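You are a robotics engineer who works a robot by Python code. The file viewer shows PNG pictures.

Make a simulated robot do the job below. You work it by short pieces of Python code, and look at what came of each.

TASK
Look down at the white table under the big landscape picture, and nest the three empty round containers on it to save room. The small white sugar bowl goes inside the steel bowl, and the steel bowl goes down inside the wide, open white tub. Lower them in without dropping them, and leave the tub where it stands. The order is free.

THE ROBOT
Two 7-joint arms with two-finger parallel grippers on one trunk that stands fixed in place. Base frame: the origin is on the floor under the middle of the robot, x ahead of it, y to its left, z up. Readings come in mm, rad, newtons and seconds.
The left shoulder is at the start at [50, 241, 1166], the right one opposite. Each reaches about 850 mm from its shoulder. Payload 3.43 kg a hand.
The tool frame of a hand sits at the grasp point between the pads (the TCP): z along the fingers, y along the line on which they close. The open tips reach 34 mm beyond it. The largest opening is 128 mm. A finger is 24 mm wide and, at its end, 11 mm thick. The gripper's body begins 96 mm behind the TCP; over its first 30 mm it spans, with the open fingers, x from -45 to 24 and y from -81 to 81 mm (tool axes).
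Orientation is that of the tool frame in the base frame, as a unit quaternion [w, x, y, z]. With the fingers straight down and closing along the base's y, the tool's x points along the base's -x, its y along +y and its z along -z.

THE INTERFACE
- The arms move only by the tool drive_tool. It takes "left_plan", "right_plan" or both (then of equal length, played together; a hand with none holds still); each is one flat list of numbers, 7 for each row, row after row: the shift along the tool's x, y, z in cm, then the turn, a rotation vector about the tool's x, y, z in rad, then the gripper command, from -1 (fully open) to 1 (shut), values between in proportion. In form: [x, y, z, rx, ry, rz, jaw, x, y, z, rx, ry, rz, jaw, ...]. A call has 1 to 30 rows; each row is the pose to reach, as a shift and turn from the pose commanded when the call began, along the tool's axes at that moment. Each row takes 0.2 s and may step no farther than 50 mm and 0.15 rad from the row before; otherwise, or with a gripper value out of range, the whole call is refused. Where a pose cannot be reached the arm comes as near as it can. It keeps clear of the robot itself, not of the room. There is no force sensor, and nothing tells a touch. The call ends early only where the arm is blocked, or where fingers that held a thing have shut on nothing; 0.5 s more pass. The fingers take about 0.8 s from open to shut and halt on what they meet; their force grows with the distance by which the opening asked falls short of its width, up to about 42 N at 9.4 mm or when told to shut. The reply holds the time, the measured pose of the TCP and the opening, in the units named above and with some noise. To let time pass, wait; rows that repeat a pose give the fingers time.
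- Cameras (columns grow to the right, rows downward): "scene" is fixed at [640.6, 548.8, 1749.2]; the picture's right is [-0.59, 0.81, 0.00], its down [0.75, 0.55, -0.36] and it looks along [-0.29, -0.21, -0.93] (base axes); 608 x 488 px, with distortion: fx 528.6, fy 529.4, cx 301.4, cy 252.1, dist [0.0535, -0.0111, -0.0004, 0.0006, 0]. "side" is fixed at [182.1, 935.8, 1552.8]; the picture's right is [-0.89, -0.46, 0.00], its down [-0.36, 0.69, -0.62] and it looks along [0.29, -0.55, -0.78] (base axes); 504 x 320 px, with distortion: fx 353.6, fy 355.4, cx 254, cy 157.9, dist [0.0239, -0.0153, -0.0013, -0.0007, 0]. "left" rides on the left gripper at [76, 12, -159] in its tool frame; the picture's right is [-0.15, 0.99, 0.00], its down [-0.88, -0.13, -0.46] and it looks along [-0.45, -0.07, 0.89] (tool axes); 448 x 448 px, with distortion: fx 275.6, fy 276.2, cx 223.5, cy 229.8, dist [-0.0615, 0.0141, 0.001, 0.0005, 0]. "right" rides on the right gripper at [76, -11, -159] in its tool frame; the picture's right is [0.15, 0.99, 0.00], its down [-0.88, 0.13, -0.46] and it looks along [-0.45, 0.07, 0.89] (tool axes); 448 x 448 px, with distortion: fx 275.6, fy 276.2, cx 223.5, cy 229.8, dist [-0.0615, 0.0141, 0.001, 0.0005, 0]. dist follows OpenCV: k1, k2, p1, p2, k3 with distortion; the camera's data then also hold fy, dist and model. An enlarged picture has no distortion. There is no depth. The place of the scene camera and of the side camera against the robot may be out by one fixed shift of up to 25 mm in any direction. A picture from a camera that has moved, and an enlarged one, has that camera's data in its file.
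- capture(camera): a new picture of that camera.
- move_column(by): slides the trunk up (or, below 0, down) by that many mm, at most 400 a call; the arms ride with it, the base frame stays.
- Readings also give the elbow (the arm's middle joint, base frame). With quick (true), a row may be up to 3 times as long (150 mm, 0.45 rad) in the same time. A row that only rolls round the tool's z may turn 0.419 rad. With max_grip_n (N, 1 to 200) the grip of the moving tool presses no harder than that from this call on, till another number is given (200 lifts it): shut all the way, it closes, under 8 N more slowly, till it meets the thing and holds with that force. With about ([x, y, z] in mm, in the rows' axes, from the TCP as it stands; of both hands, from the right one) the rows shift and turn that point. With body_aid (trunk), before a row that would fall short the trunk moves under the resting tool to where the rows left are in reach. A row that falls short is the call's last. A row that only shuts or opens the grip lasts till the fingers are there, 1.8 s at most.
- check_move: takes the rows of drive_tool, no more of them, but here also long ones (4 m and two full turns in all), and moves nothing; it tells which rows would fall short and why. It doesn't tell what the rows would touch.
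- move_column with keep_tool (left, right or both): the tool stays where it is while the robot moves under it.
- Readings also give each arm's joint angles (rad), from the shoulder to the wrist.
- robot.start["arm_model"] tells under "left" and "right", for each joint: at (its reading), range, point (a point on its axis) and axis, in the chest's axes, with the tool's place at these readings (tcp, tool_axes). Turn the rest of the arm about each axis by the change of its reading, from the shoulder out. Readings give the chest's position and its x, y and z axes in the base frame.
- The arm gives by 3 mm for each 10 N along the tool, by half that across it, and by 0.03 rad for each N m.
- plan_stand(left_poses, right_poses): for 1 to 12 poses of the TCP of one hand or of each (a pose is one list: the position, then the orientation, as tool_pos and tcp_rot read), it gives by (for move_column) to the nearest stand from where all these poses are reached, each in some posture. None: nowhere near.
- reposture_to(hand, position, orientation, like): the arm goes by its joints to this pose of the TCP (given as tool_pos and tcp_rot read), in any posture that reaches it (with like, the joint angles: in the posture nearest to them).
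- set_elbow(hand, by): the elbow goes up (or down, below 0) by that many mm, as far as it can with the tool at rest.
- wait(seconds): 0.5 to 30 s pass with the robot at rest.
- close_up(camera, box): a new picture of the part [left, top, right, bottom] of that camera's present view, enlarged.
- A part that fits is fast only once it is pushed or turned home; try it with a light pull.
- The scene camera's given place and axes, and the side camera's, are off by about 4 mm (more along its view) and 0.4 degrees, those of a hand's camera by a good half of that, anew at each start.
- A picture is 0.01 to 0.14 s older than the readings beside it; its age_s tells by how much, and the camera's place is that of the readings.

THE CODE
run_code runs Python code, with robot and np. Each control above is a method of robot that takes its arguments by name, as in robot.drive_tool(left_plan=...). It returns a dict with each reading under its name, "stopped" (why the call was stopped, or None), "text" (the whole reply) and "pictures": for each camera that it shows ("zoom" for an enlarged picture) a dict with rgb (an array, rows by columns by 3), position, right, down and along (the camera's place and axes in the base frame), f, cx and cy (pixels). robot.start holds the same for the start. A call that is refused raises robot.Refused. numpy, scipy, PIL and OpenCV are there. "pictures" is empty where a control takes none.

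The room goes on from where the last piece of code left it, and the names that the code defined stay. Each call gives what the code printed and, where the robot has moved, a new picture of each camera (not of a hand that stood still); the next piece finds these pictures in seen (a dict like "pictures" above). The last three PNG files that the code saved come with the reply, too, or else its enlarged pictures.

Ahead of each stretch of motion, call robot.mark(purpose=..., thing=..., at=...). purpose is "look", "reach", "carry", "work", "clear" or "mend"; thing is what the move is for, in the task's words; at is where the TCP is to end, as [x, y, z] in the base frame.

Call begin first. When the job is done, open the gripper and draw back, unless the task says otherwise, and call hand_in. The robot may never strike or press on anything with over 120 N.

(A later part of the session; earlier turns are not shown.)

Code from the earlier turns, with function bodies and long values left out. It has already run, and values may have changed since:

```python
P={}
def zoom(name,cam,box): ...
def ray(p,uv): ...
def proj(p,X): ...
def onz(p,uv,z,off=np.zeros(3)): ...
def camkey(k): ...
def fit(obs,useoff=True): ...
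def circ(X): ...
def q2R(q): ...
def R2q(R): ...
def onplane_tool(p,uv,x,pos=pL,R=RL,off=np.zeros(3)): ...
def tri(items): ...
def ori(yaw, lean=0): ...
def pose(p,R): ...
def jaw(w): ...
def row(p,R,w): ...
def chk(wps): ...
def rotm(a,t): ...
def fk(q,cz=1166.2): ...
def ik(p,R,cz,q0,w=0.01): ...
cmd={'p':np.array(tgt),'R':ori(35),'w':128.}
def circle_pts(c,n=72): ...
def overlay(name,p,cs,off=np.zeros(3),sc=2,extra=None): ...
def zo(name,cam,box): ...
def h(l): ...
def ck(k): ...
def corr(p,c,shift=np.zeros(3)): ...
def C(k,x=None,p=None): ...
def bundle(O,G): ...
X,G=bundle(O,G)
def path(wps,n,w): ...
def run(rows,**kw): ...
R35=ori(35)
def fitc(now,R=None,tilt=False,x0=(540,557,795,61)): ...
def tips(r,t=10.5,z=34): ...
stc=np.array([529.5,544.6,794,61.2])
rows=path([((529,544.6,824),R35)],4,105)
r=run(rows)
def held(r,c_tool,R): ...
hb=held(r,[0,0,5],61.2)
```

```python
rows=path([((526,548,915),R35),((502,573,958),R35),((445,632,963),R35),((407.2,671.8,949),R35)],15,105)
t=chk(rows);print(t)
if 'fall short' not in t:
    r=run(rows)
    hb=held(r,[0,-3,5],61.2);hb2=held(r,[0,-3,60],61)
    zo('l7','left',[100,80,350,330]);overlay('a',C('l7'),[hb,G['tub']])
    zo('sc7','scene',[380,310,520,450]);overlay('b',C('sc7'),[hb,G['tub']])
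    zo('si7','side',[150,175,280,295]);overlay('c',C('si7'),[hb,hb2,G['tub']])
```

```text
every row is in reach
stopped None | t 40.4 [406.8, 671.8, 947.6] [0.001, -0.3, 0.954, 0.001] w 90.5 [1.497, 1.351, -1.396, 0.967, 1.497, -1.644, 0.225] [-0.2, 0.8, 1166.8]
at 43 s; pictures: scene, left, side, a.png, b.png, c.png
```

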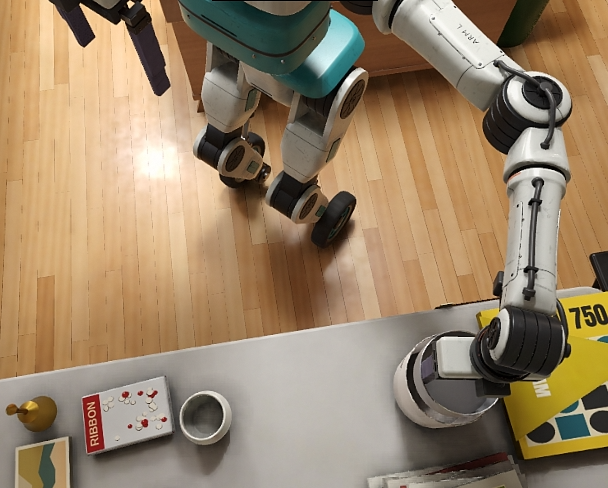

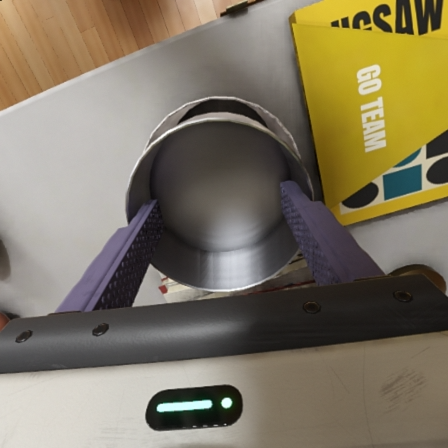

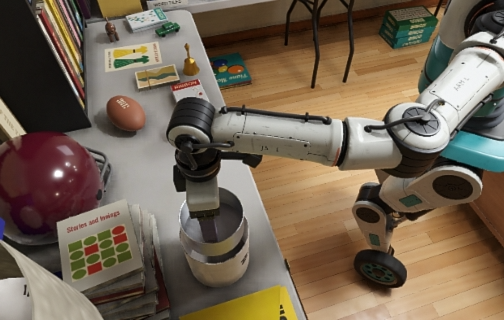

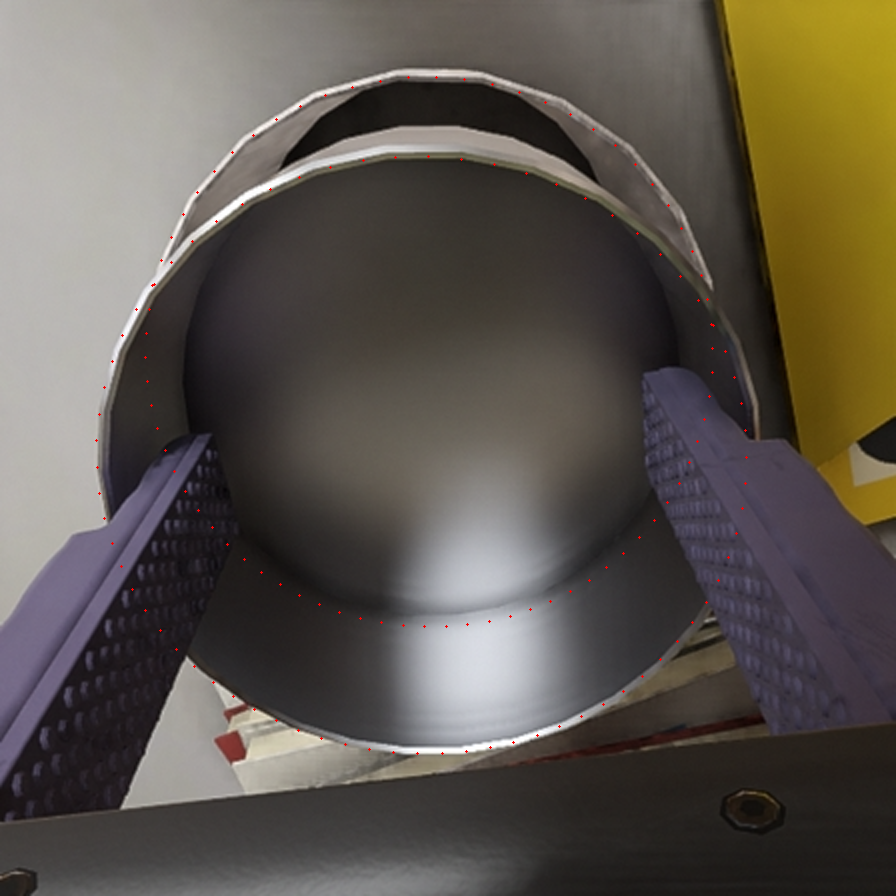

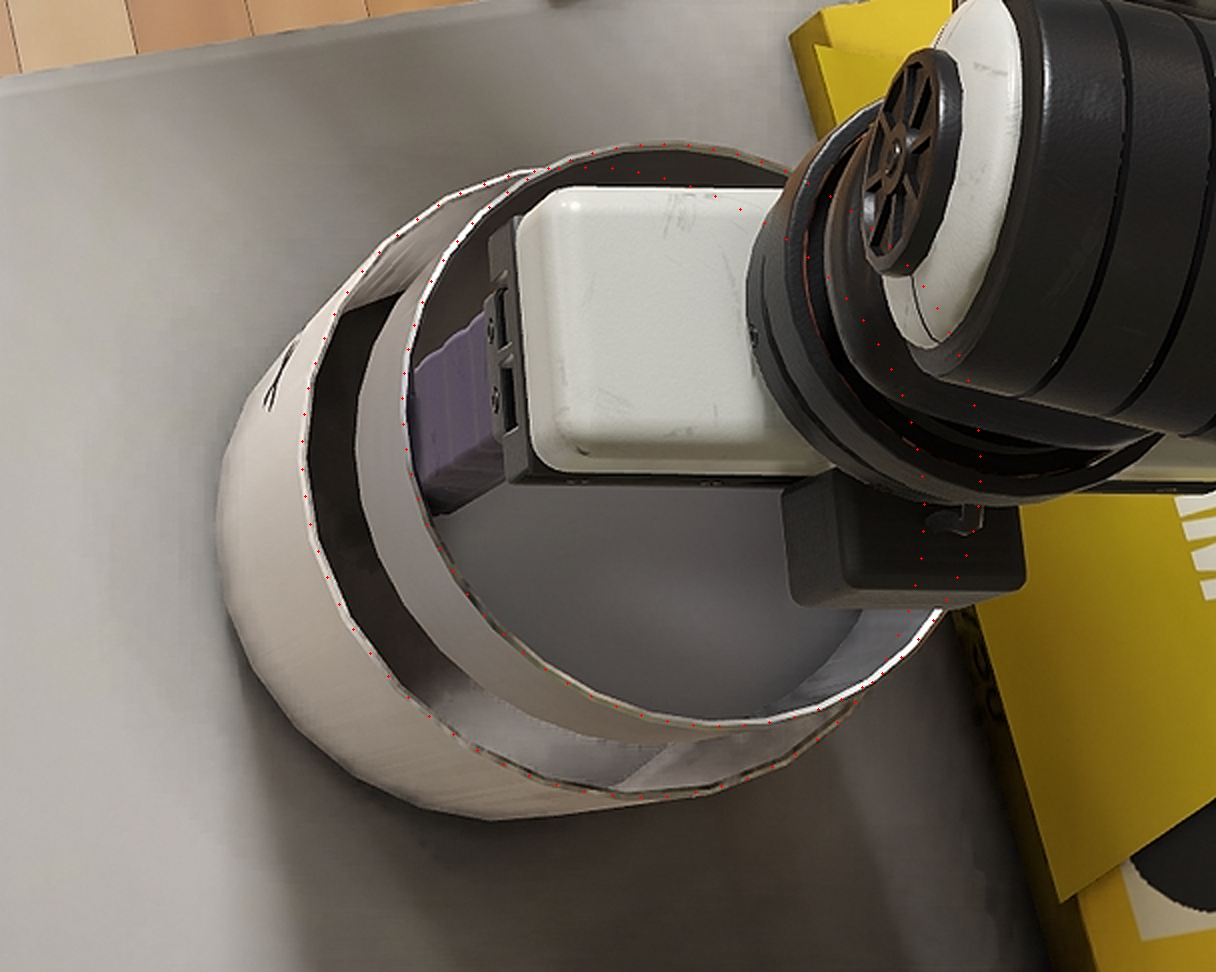

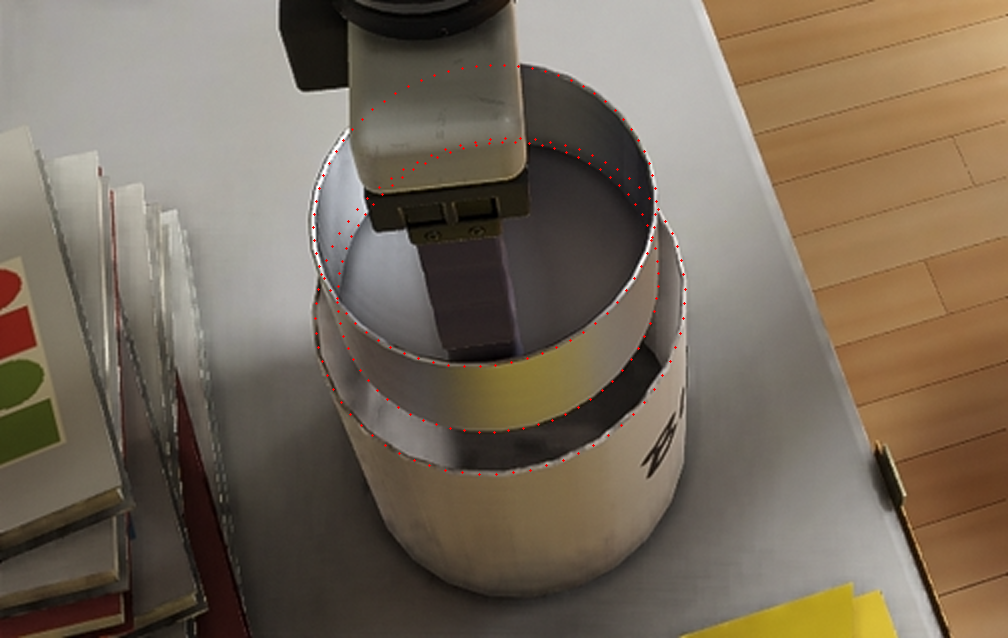

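```python
xy=(407.2,671.8)
r=run([(np.array([*xy,z]),R35,105) for z in (944,935,925)])
if abs(r['left_tool_pos'][2]-925)<3.5:
    r=run(path([((*xy,804),R35)],14,105))
hb=held(r,[0,-3,5],61.2)
zo('l8','left',[40,60,400,420]);overlay('a',C('l8'),[hb,G['tub']])
zo('sc8','scene',[380,310,520,450]);overlay('b',C('sc8'),[G['tub_base'],G['tub']])
zo('si8','side',[150,175,280,295]);overlay('c',C('si8'),[hb,G['tub']])
```

```text
stopped None | t 45.7 [405.6, 671.9, 922.6] [0.0, -0.301, 0.954, 0.0] w 90.5 [1.436, 1.356, -1.407, 0.977, 1.527, -1.581, 0.23] [-0.1, 1.0, 1166.8]
stopped None | t 49.2 [408.2, 672.1, 804.9] [0.001, -0.302, 0.953, 0.001] w 90.7 [1.21, 1.265, -1.531, 0.85, 1.693, -1.267, 0.175] [-0.3, 0.5, 1167.0]
at 52 s; pictures: scene, left, side, a.png, b.png, c.png
```

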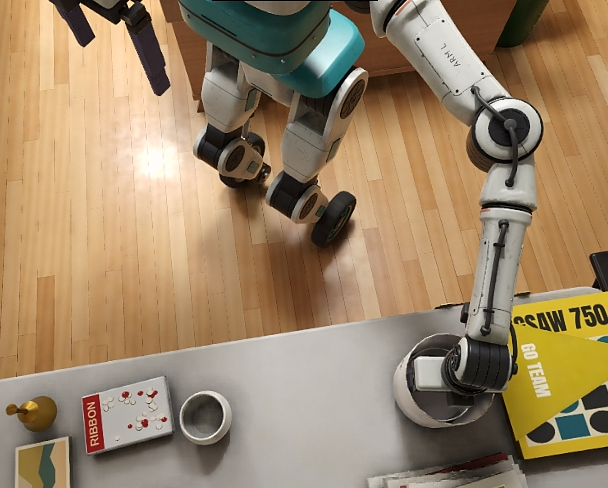

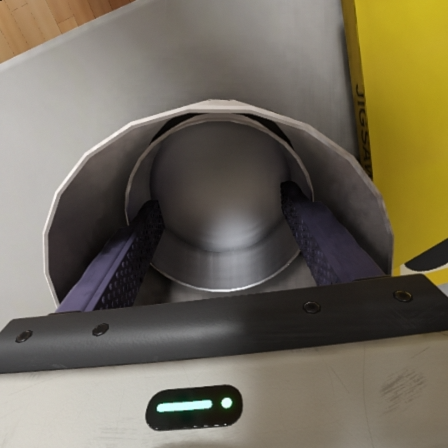

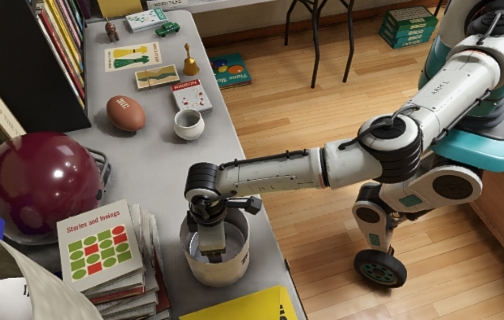

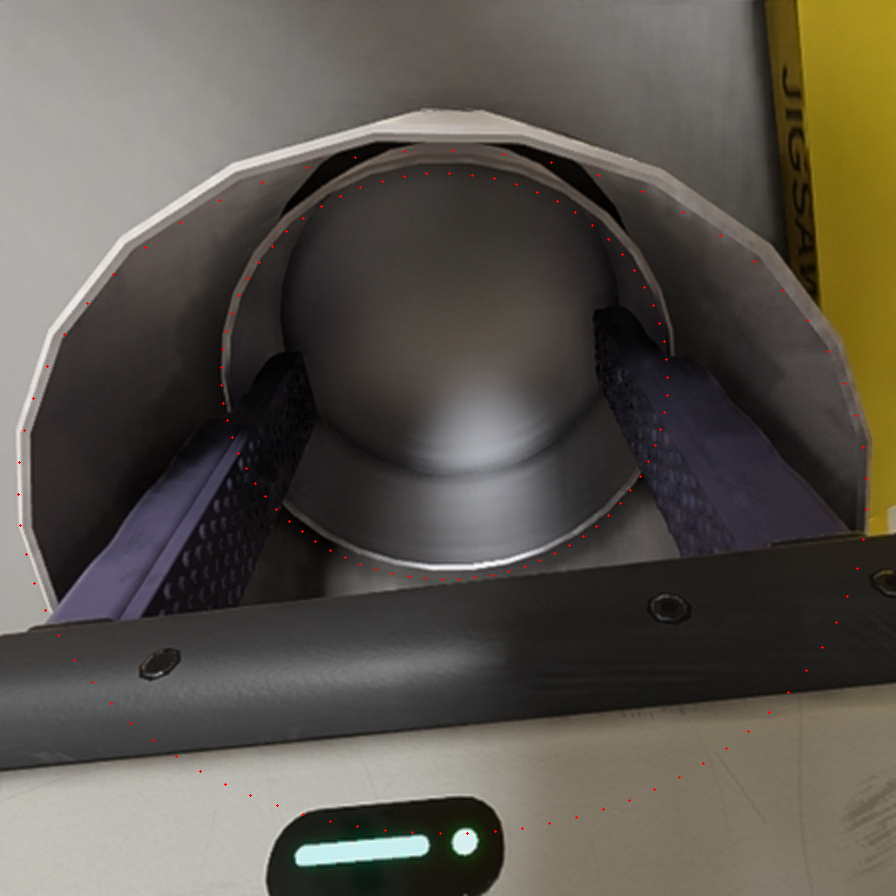

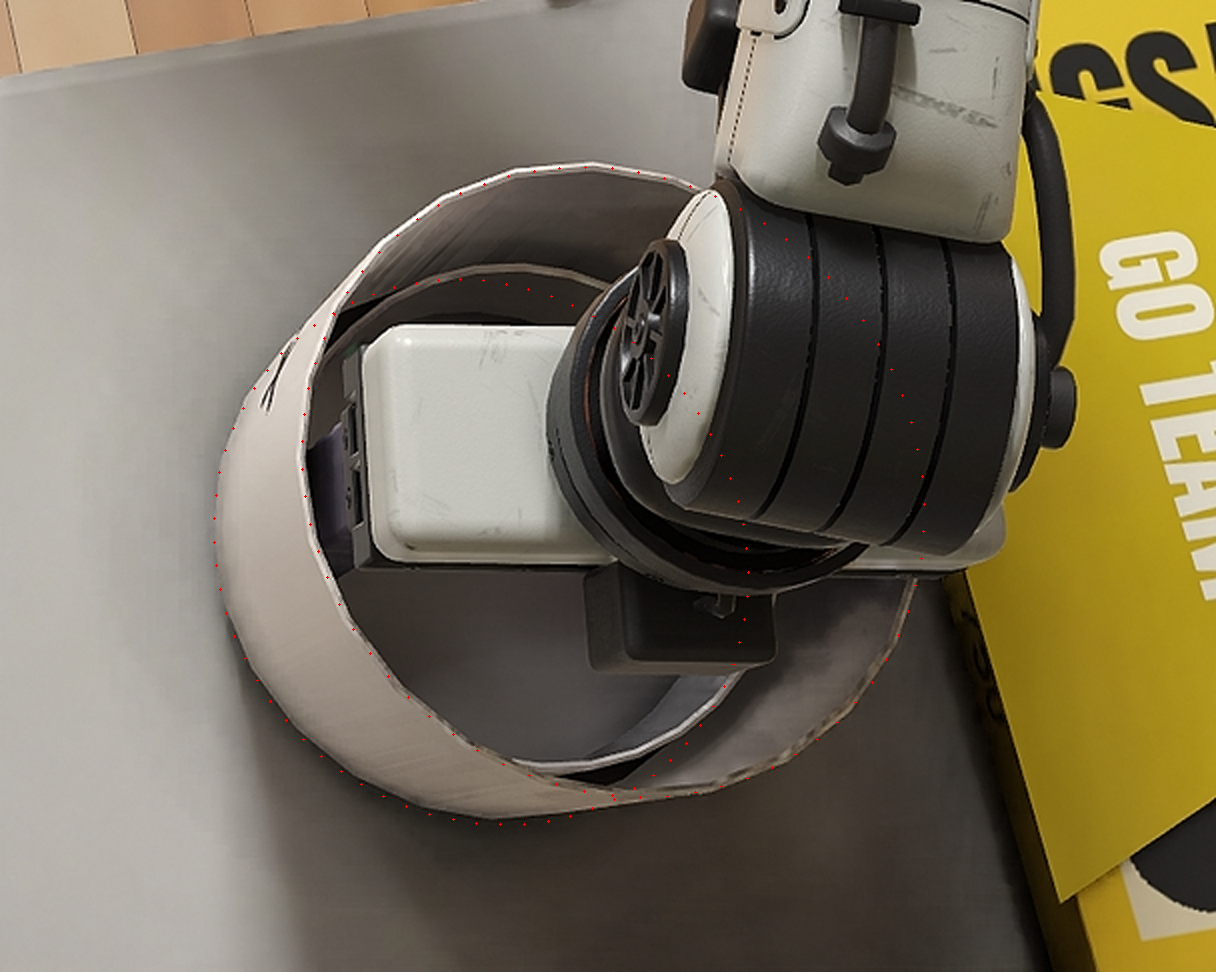

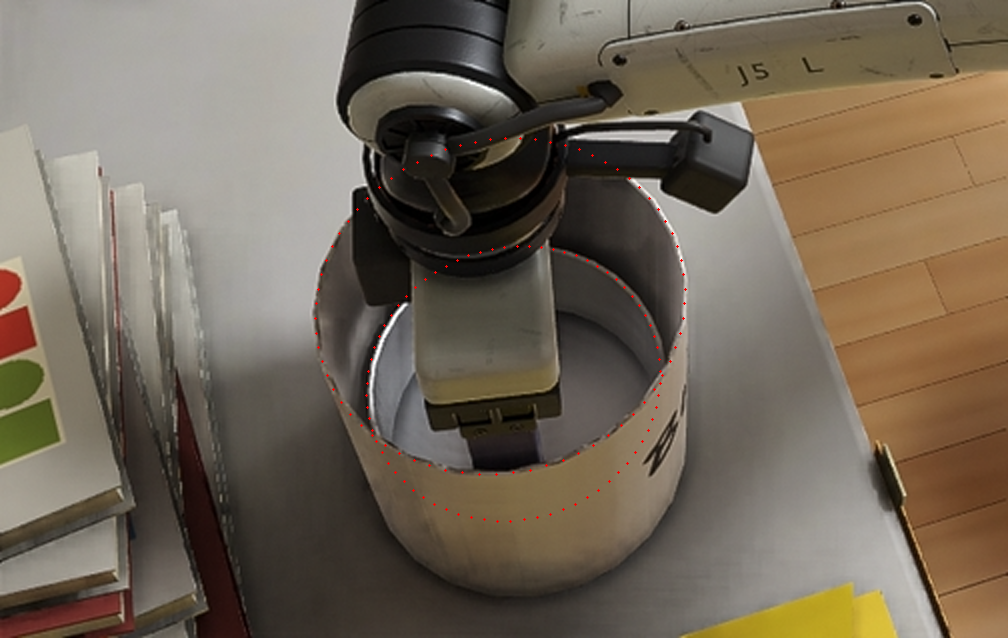

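```python
r=run([(np.array([*xy,z]),R35,105) for z in (802,800)])
print(r['chest axes'],fk(np.array(r['left_joint angles']),r['chest position'][2])[0])
robot.mark(purpose='clear',thing='steel bowl',at=[407.2,671.8,935])
r=run([(cmd['p'],R35,72)])
zo('l9','left',[40,60,400,420]);overlay('a',C('l9'),[hb,G['tub']])
zo('sc9s','scene',[160,370,260,470]);overlay('b',C('sc9s'),[G['sugar'],G['sug_in']])
```

```text
stopped None | t 54.2 [407.3, 672.0, 802.7] [0.001, -0.302, 0.953, 0.001] w 90.7 [1.203, 1.258, -1.531, 0.834, 1.696, -1.267, 0.168] [-0.9, -0.2, 1166.6]
[[1.0, 0.0, 0.0005], [0.0, 1.0, 0.0008], [-0.0005, -0.0008, 1.0]] [406.90515415 672.31246412 802.77750838]
stopped None | t 55.6 [406.4, 672.0, 800.1] [0.0, -0.302, 0.953, 0.001] w 72.3 [1.199, 1.253, -1.531, 0.831, 1.696, -1.264, 0.168] [-0.2, -1.3, 1166.3]
at 56 s; pictures: scene, left, side, a.png, b.png
```

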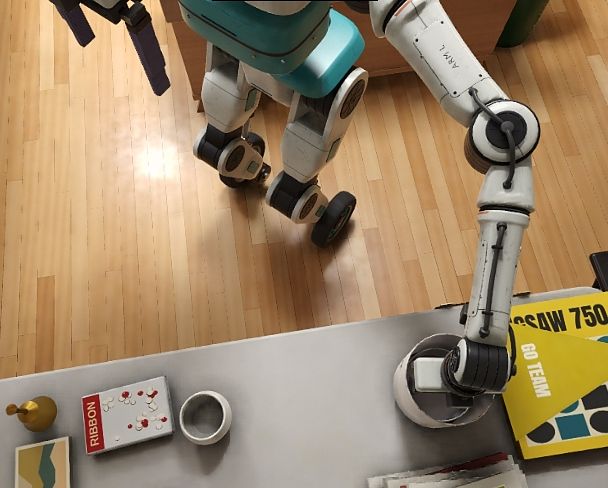

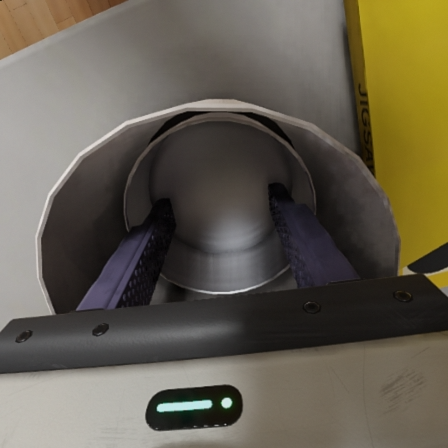

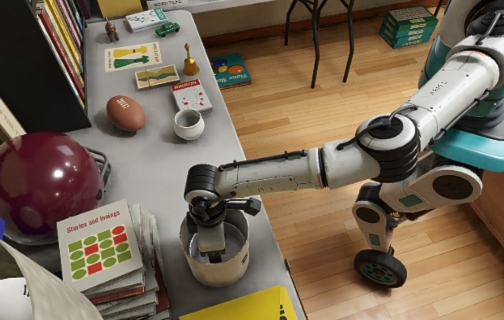

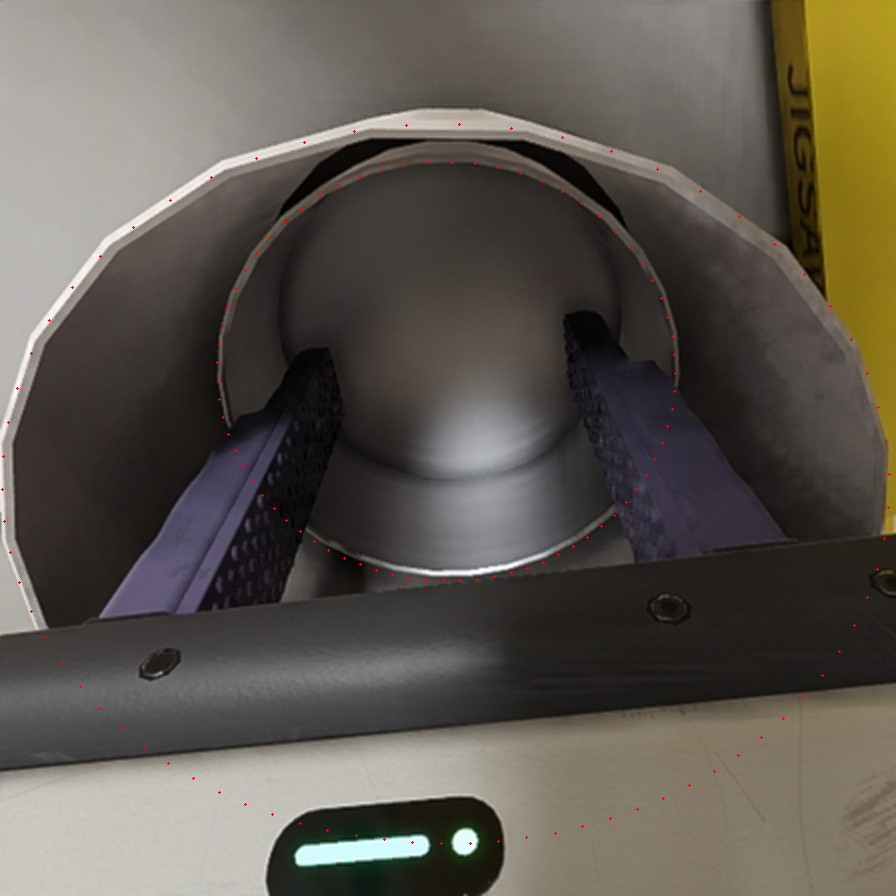

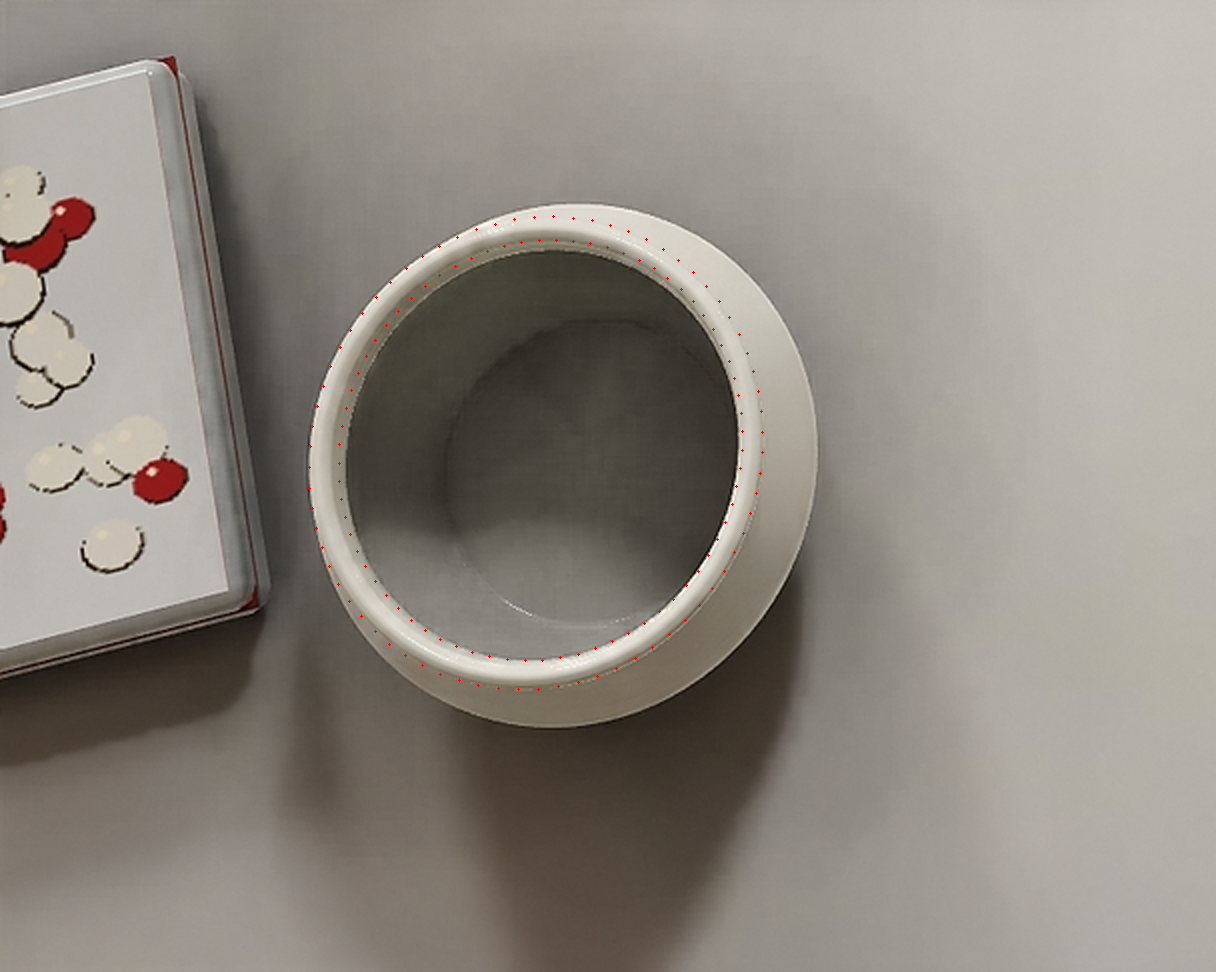

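```python
neck=np.array([689.0,371.5,801.])
for lean in (16,18,20):
    Rs=ori(12,lean);g=neck-9*Rs[:,2];pre=g-52*Rs[:,2]
    print(lean,ik(g,Rs,1166,np.array([1.3,.55,-1.5,.7,1.5,-1.1,.4]),0.3)[0].round(2),chk([((*xy,935),R35,30),(pre,Rs,16),(g,Rs,16)]))
Rs=ori(12,18);g=neck-9*Rs[:,2];pre=g-52*Rs[:,2]
rowsA=path([((*xy,900),R35),((425,652,945),ori(33,1.5)),((520,540,955),ori(24,9)),((635,395,915),ori(13,17)),(pre,Rs)],22,lambda t:max(16,72-56*t/0.5))
t=chk(rowsA+[(g,Rs,16)]);print(t)
if 'fall short' not in t:
    robot.mark(purpose='reach',thing='sugar bowl',at=[float(v) for v in g])
    r=run(rowsA)
    zo('l10','left',[130,110,320,300]);overlay('a',C('l10'),[G['sugar'],G['sug_in']],extra=tips(r))
    zo('si10','side',[150,85,240,150]);overlay('b',C('si10'),[G['sugar'],G['sug_in']],extra=tips(r))
    zo('sc10','scene',[380,310,520,450]);overlay('c',C('sc10'),[G['tub'],[408.6,669.5,798,61.2]])
```

```text
16 [ 1.34  0.46 -1.54  0.54  1.44 -1.09  0.32] every row is in reach
18 [ 1.34  0.51 -1.55  0.64  1.41 -1.05  0.39] every row is in reach
20 [ 1.33  0.55 -1.56  0.73  1.37 -1.02  0.45] every row is in reach
every row is in reach
stopped None | t 60.3 [669.9, 367.3, 859.1] [0.153, -0.104, 0.982, 0.018] w 16.3 [1.381, 0.637, -1.471, 0.904, 1.306, -1.194, 0.513] [0.6, -0.9, 1164.4]
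at 60 s; pictures: scene, left, side, a.png, b.png, c.png
```

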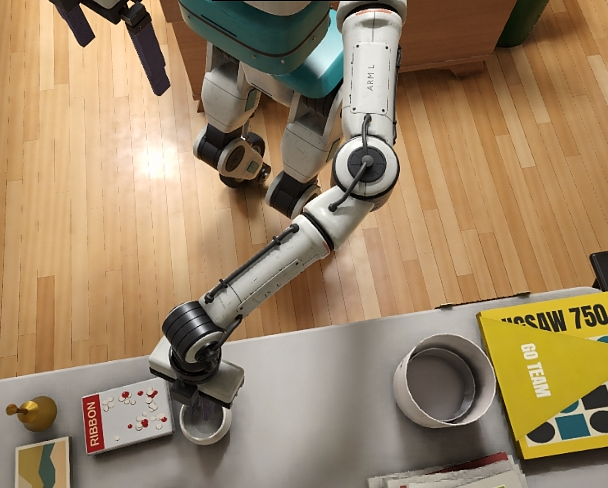

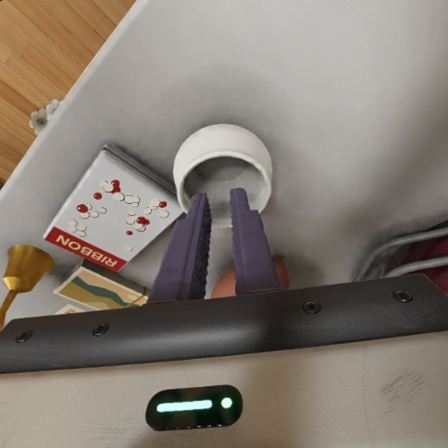

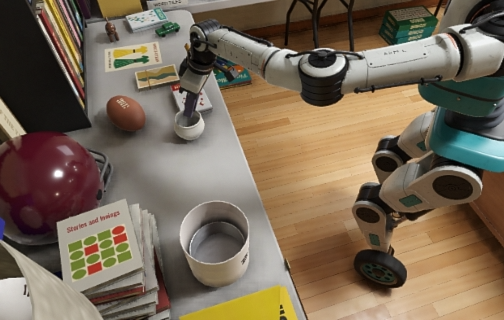

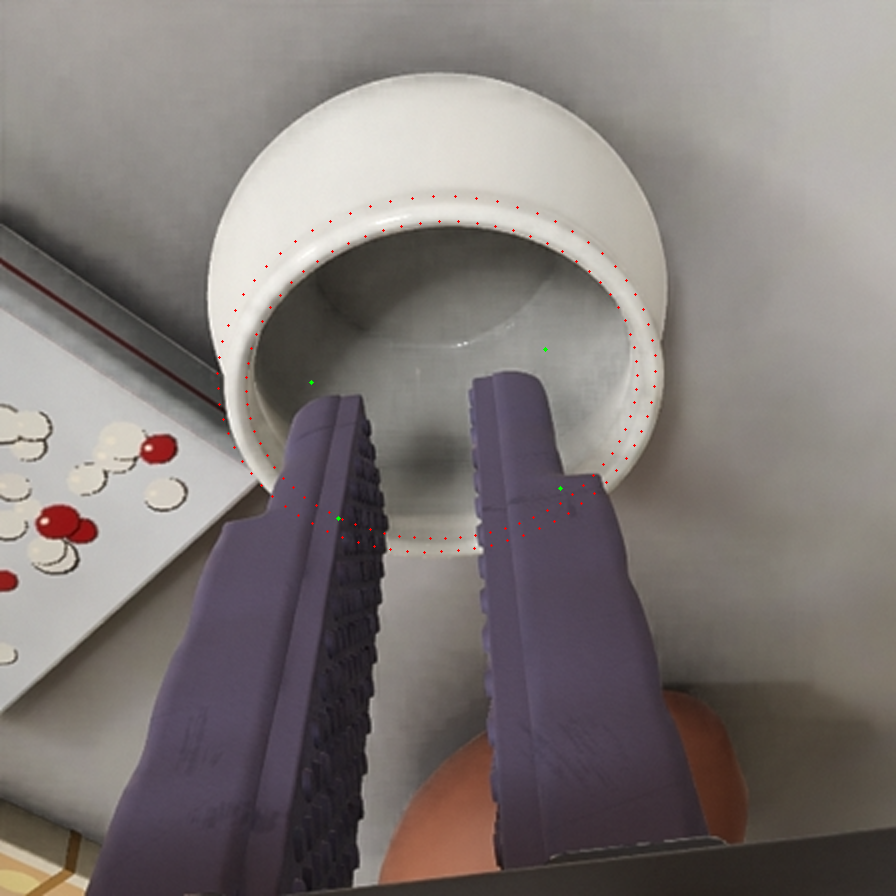

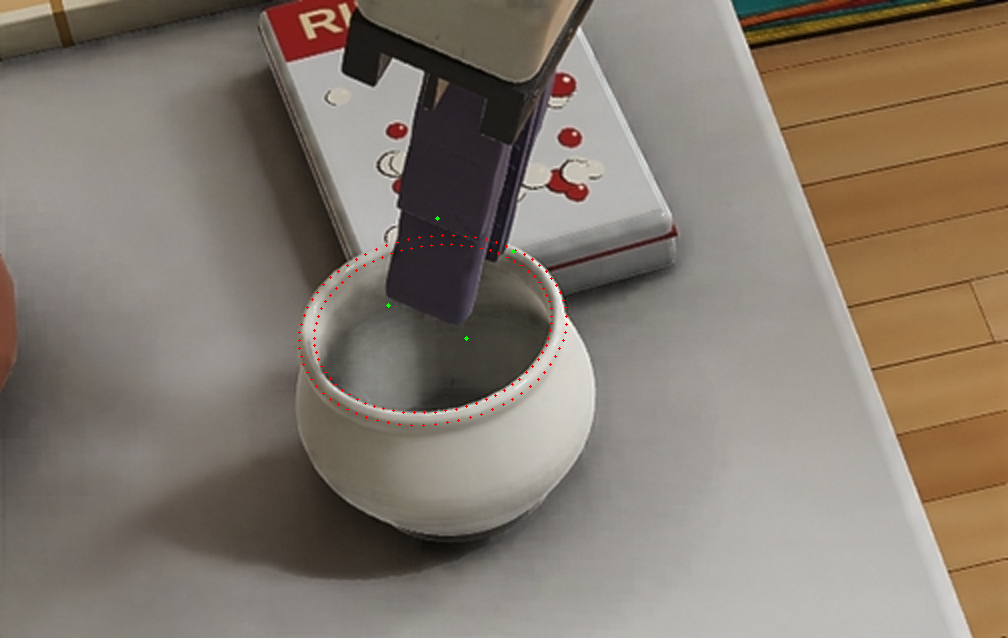

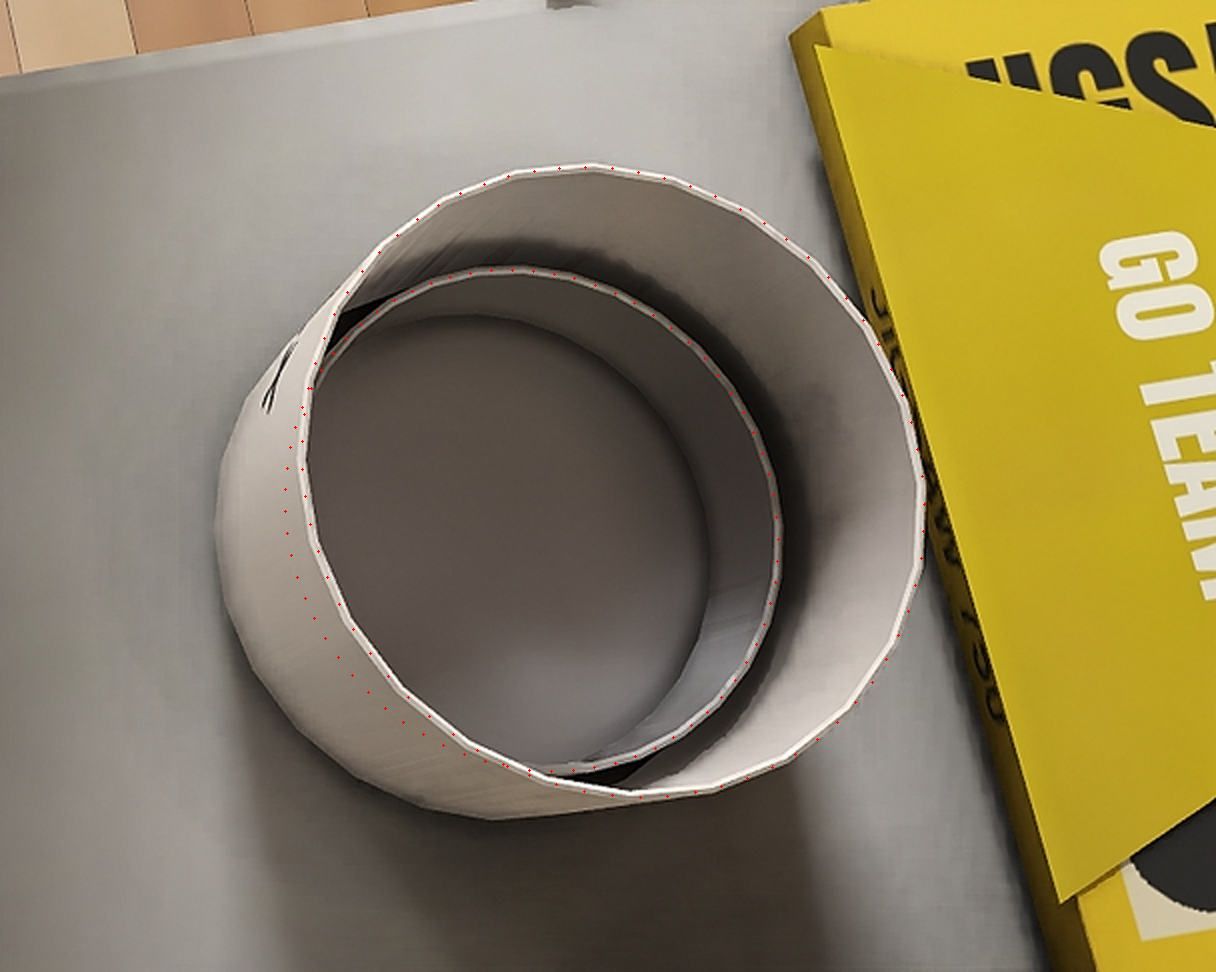

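```python
g=np.array([688.7,372.0,801.])-9*Rs[:,2]
r=run(path([(g,Rs)],7,16))
print(g)
if np.linalg.norm(np.array(r['left_tool_pos'])-g)<4:
    r=run([(g,Rs,46)],max_grip_n=20)
zo('l11','left',[120,110,330,320]);overlay('a',C('l11'),[G['sugar'],G['sug_in']])
zo('si11','side',[150,85,240,150]);overlay('b',C('si11'),[G['sugar'],G['sug_in']])
```

```text
stopped None | t 62.1 [685.3, 372.0, 809.5] [0.154, -0.105, 0.982, 0.016] w 16.3 [1.304, 0.51, -1.445, 0.646, 1.314, -1.091, 0.387] [0.6, -0.9, 1164.4]
[685.97962192 371.42176579 809.55950865]
stopped None | t 62.9 [685.5, 371.9, 809.5] [0.154, -0.105, 0.982, 0.016] w 42.5 [1.302, 0.51, -1.445, 0.646, 1.316, -1.091, 0.387] [0.6, -0.9, 1164.4]
at 63 s; pictures: scene, left, side, a.png, b.png
```

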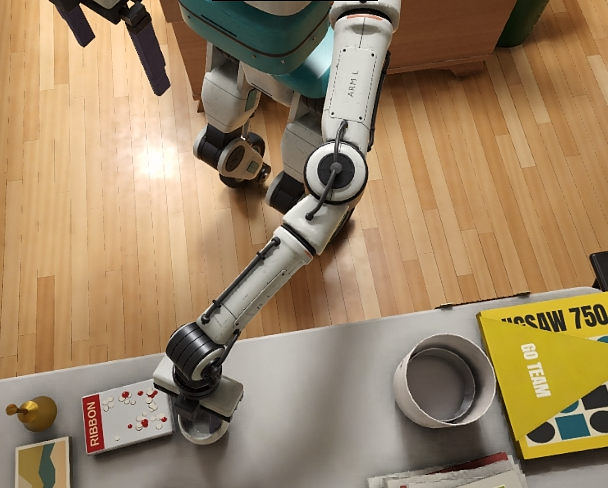

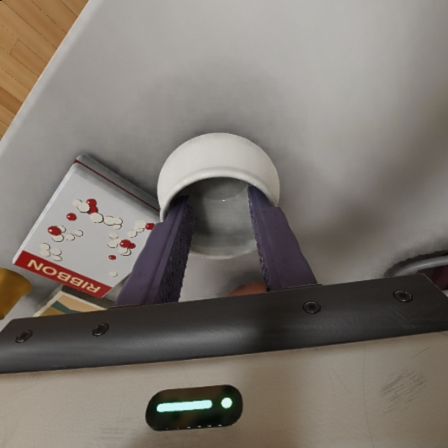

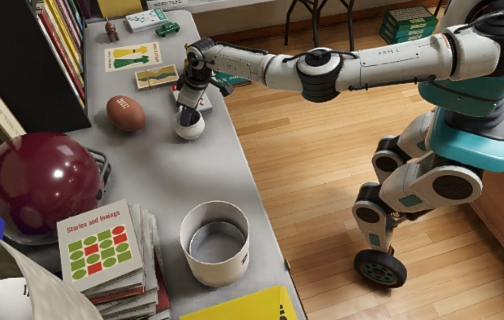

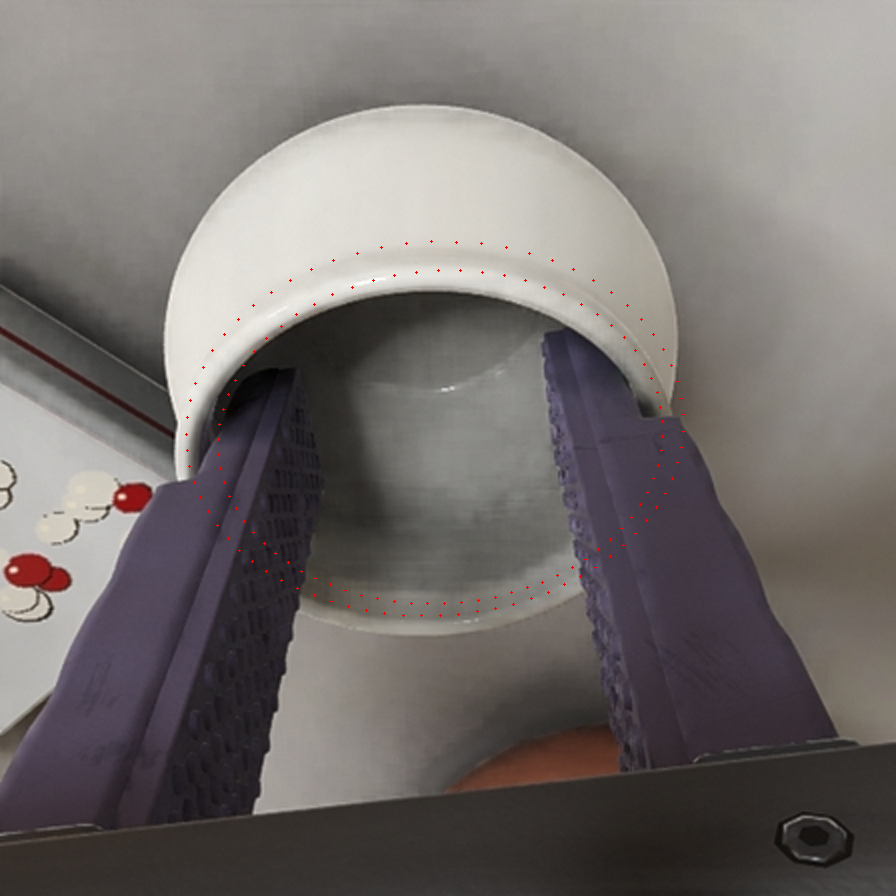

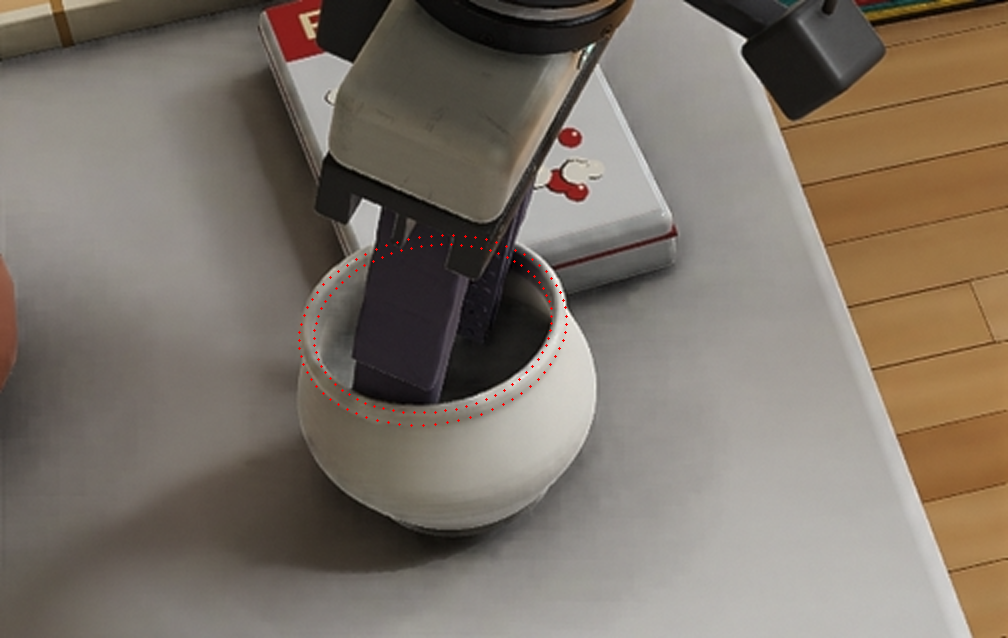

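```python
Rp=ori(38,18)
neck_t=np.array([408.6,669.6,801.+5.5]);gp=neck_t-9*Rp[:,2]
robot.mark(purpose='carry',thing='sugar bowl',at=[float(v) for v in gp])
r=run(path([(g+[-2,1,24],Rs)],5,49),max_grip_n=25)
hs=np.r_[G['sugar'][:3]+[-2,1,24],G['sugar'][3]]
zo('l12','left',[120,110,330,320]);overlay('a',C('l12'),[hs])
zo('si12','side',[150,85,240,150]);overlay('b',C('si12'),[hs])
```

```text
stopped None | t 64.2 [685.2, 371.2, 832.2] [0.154, -0.105, 0.982, 0.016] w 43.5 [1.356, 0.548, -1.496, 0.714, 1.351, -1.121, 0.419] [0.8, -0.8, 1164.7]
at 64 s; pictures: scene, left, side, a.png, b.png
```

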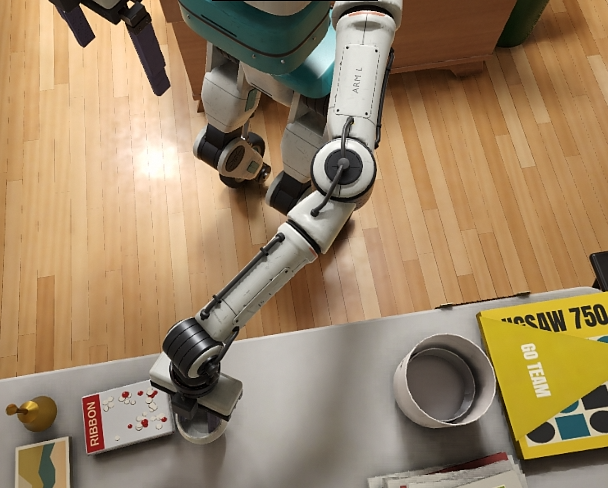

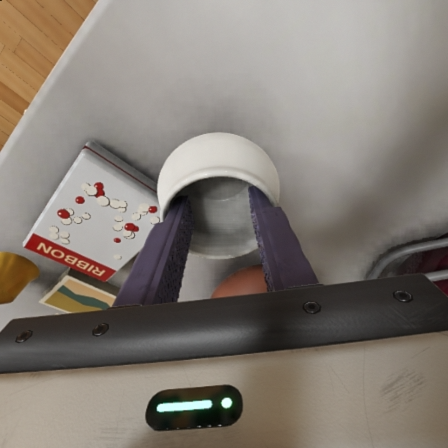

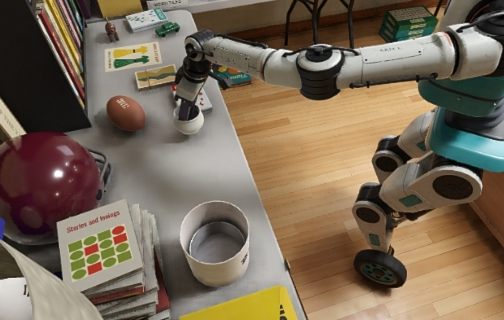

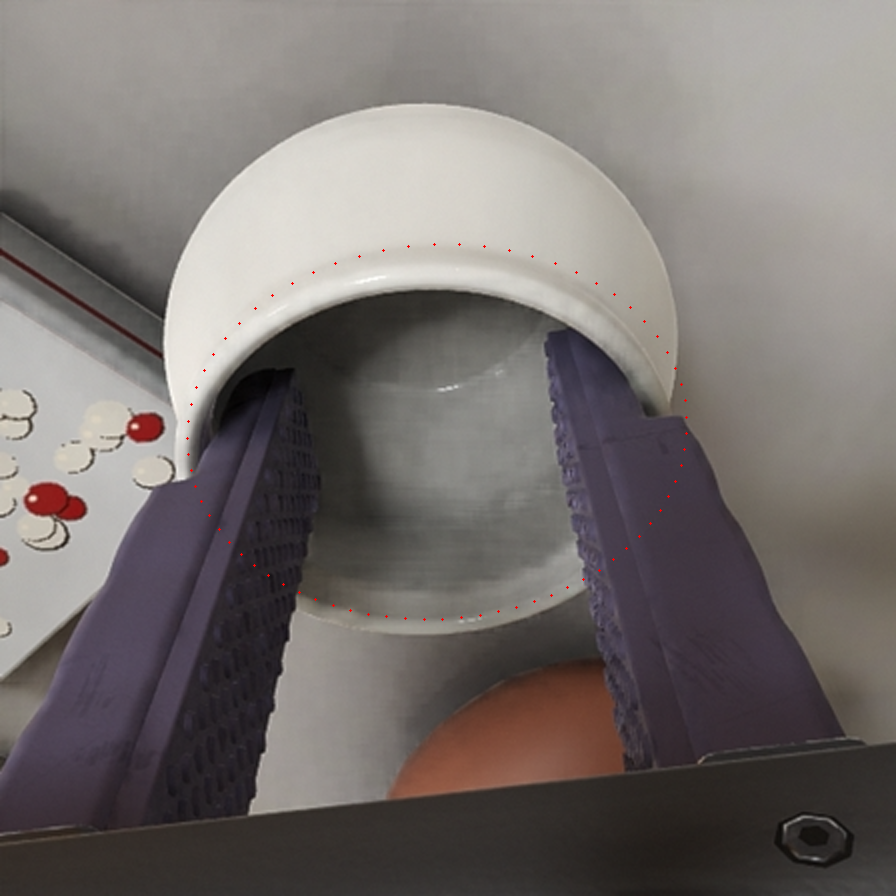

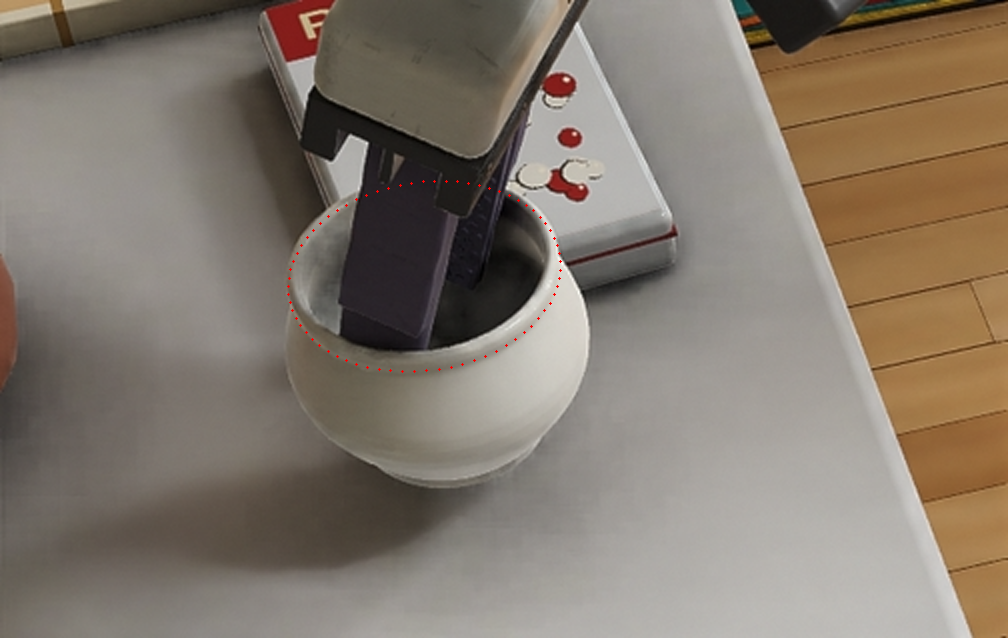

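```python
gp=gp+[-1.5,0.6,0]
rows=path([((655,400,900),ori(15,18)),((545,520,965),ori(26,18)),((445,628,975),ori(35,18)),((gp[0],gp[1],960),Rp)],21,49)
t=chk(rows+[(gp,Rp,49)]);print(t,gp)
if 'fall short' not in t:
    r=run(rows)
    hs=held(r,[-1,-1.5,7],39.3)
    zo('l13','left',[120,80,330,290]);overlay('a',C('l13'),[hs,G['tub']])
    zo('sc13','scene',[380,310,520,450]);overlay('b',C('sc13'),[hs,G['tub']])
    zo('si13','side',[150,175,280,295]);overlay('c',C('si13'),[hs,G['tub']])
```

```text
every row is in reach [404.90842157 668.48775127 815.05950865]
stopped None | t 68.7 [405.9, 669.2, 959.7] [0.149, -0.32, 0.934, 0.05] w 43.7 [1.463, 1.618, -1.41, 1.442, 1.421, -1.344, 0.499] [2.0, -1.0, 1165.7]
at 69 s; pictures: scene, left, side, a.png, b.png, c.png
```

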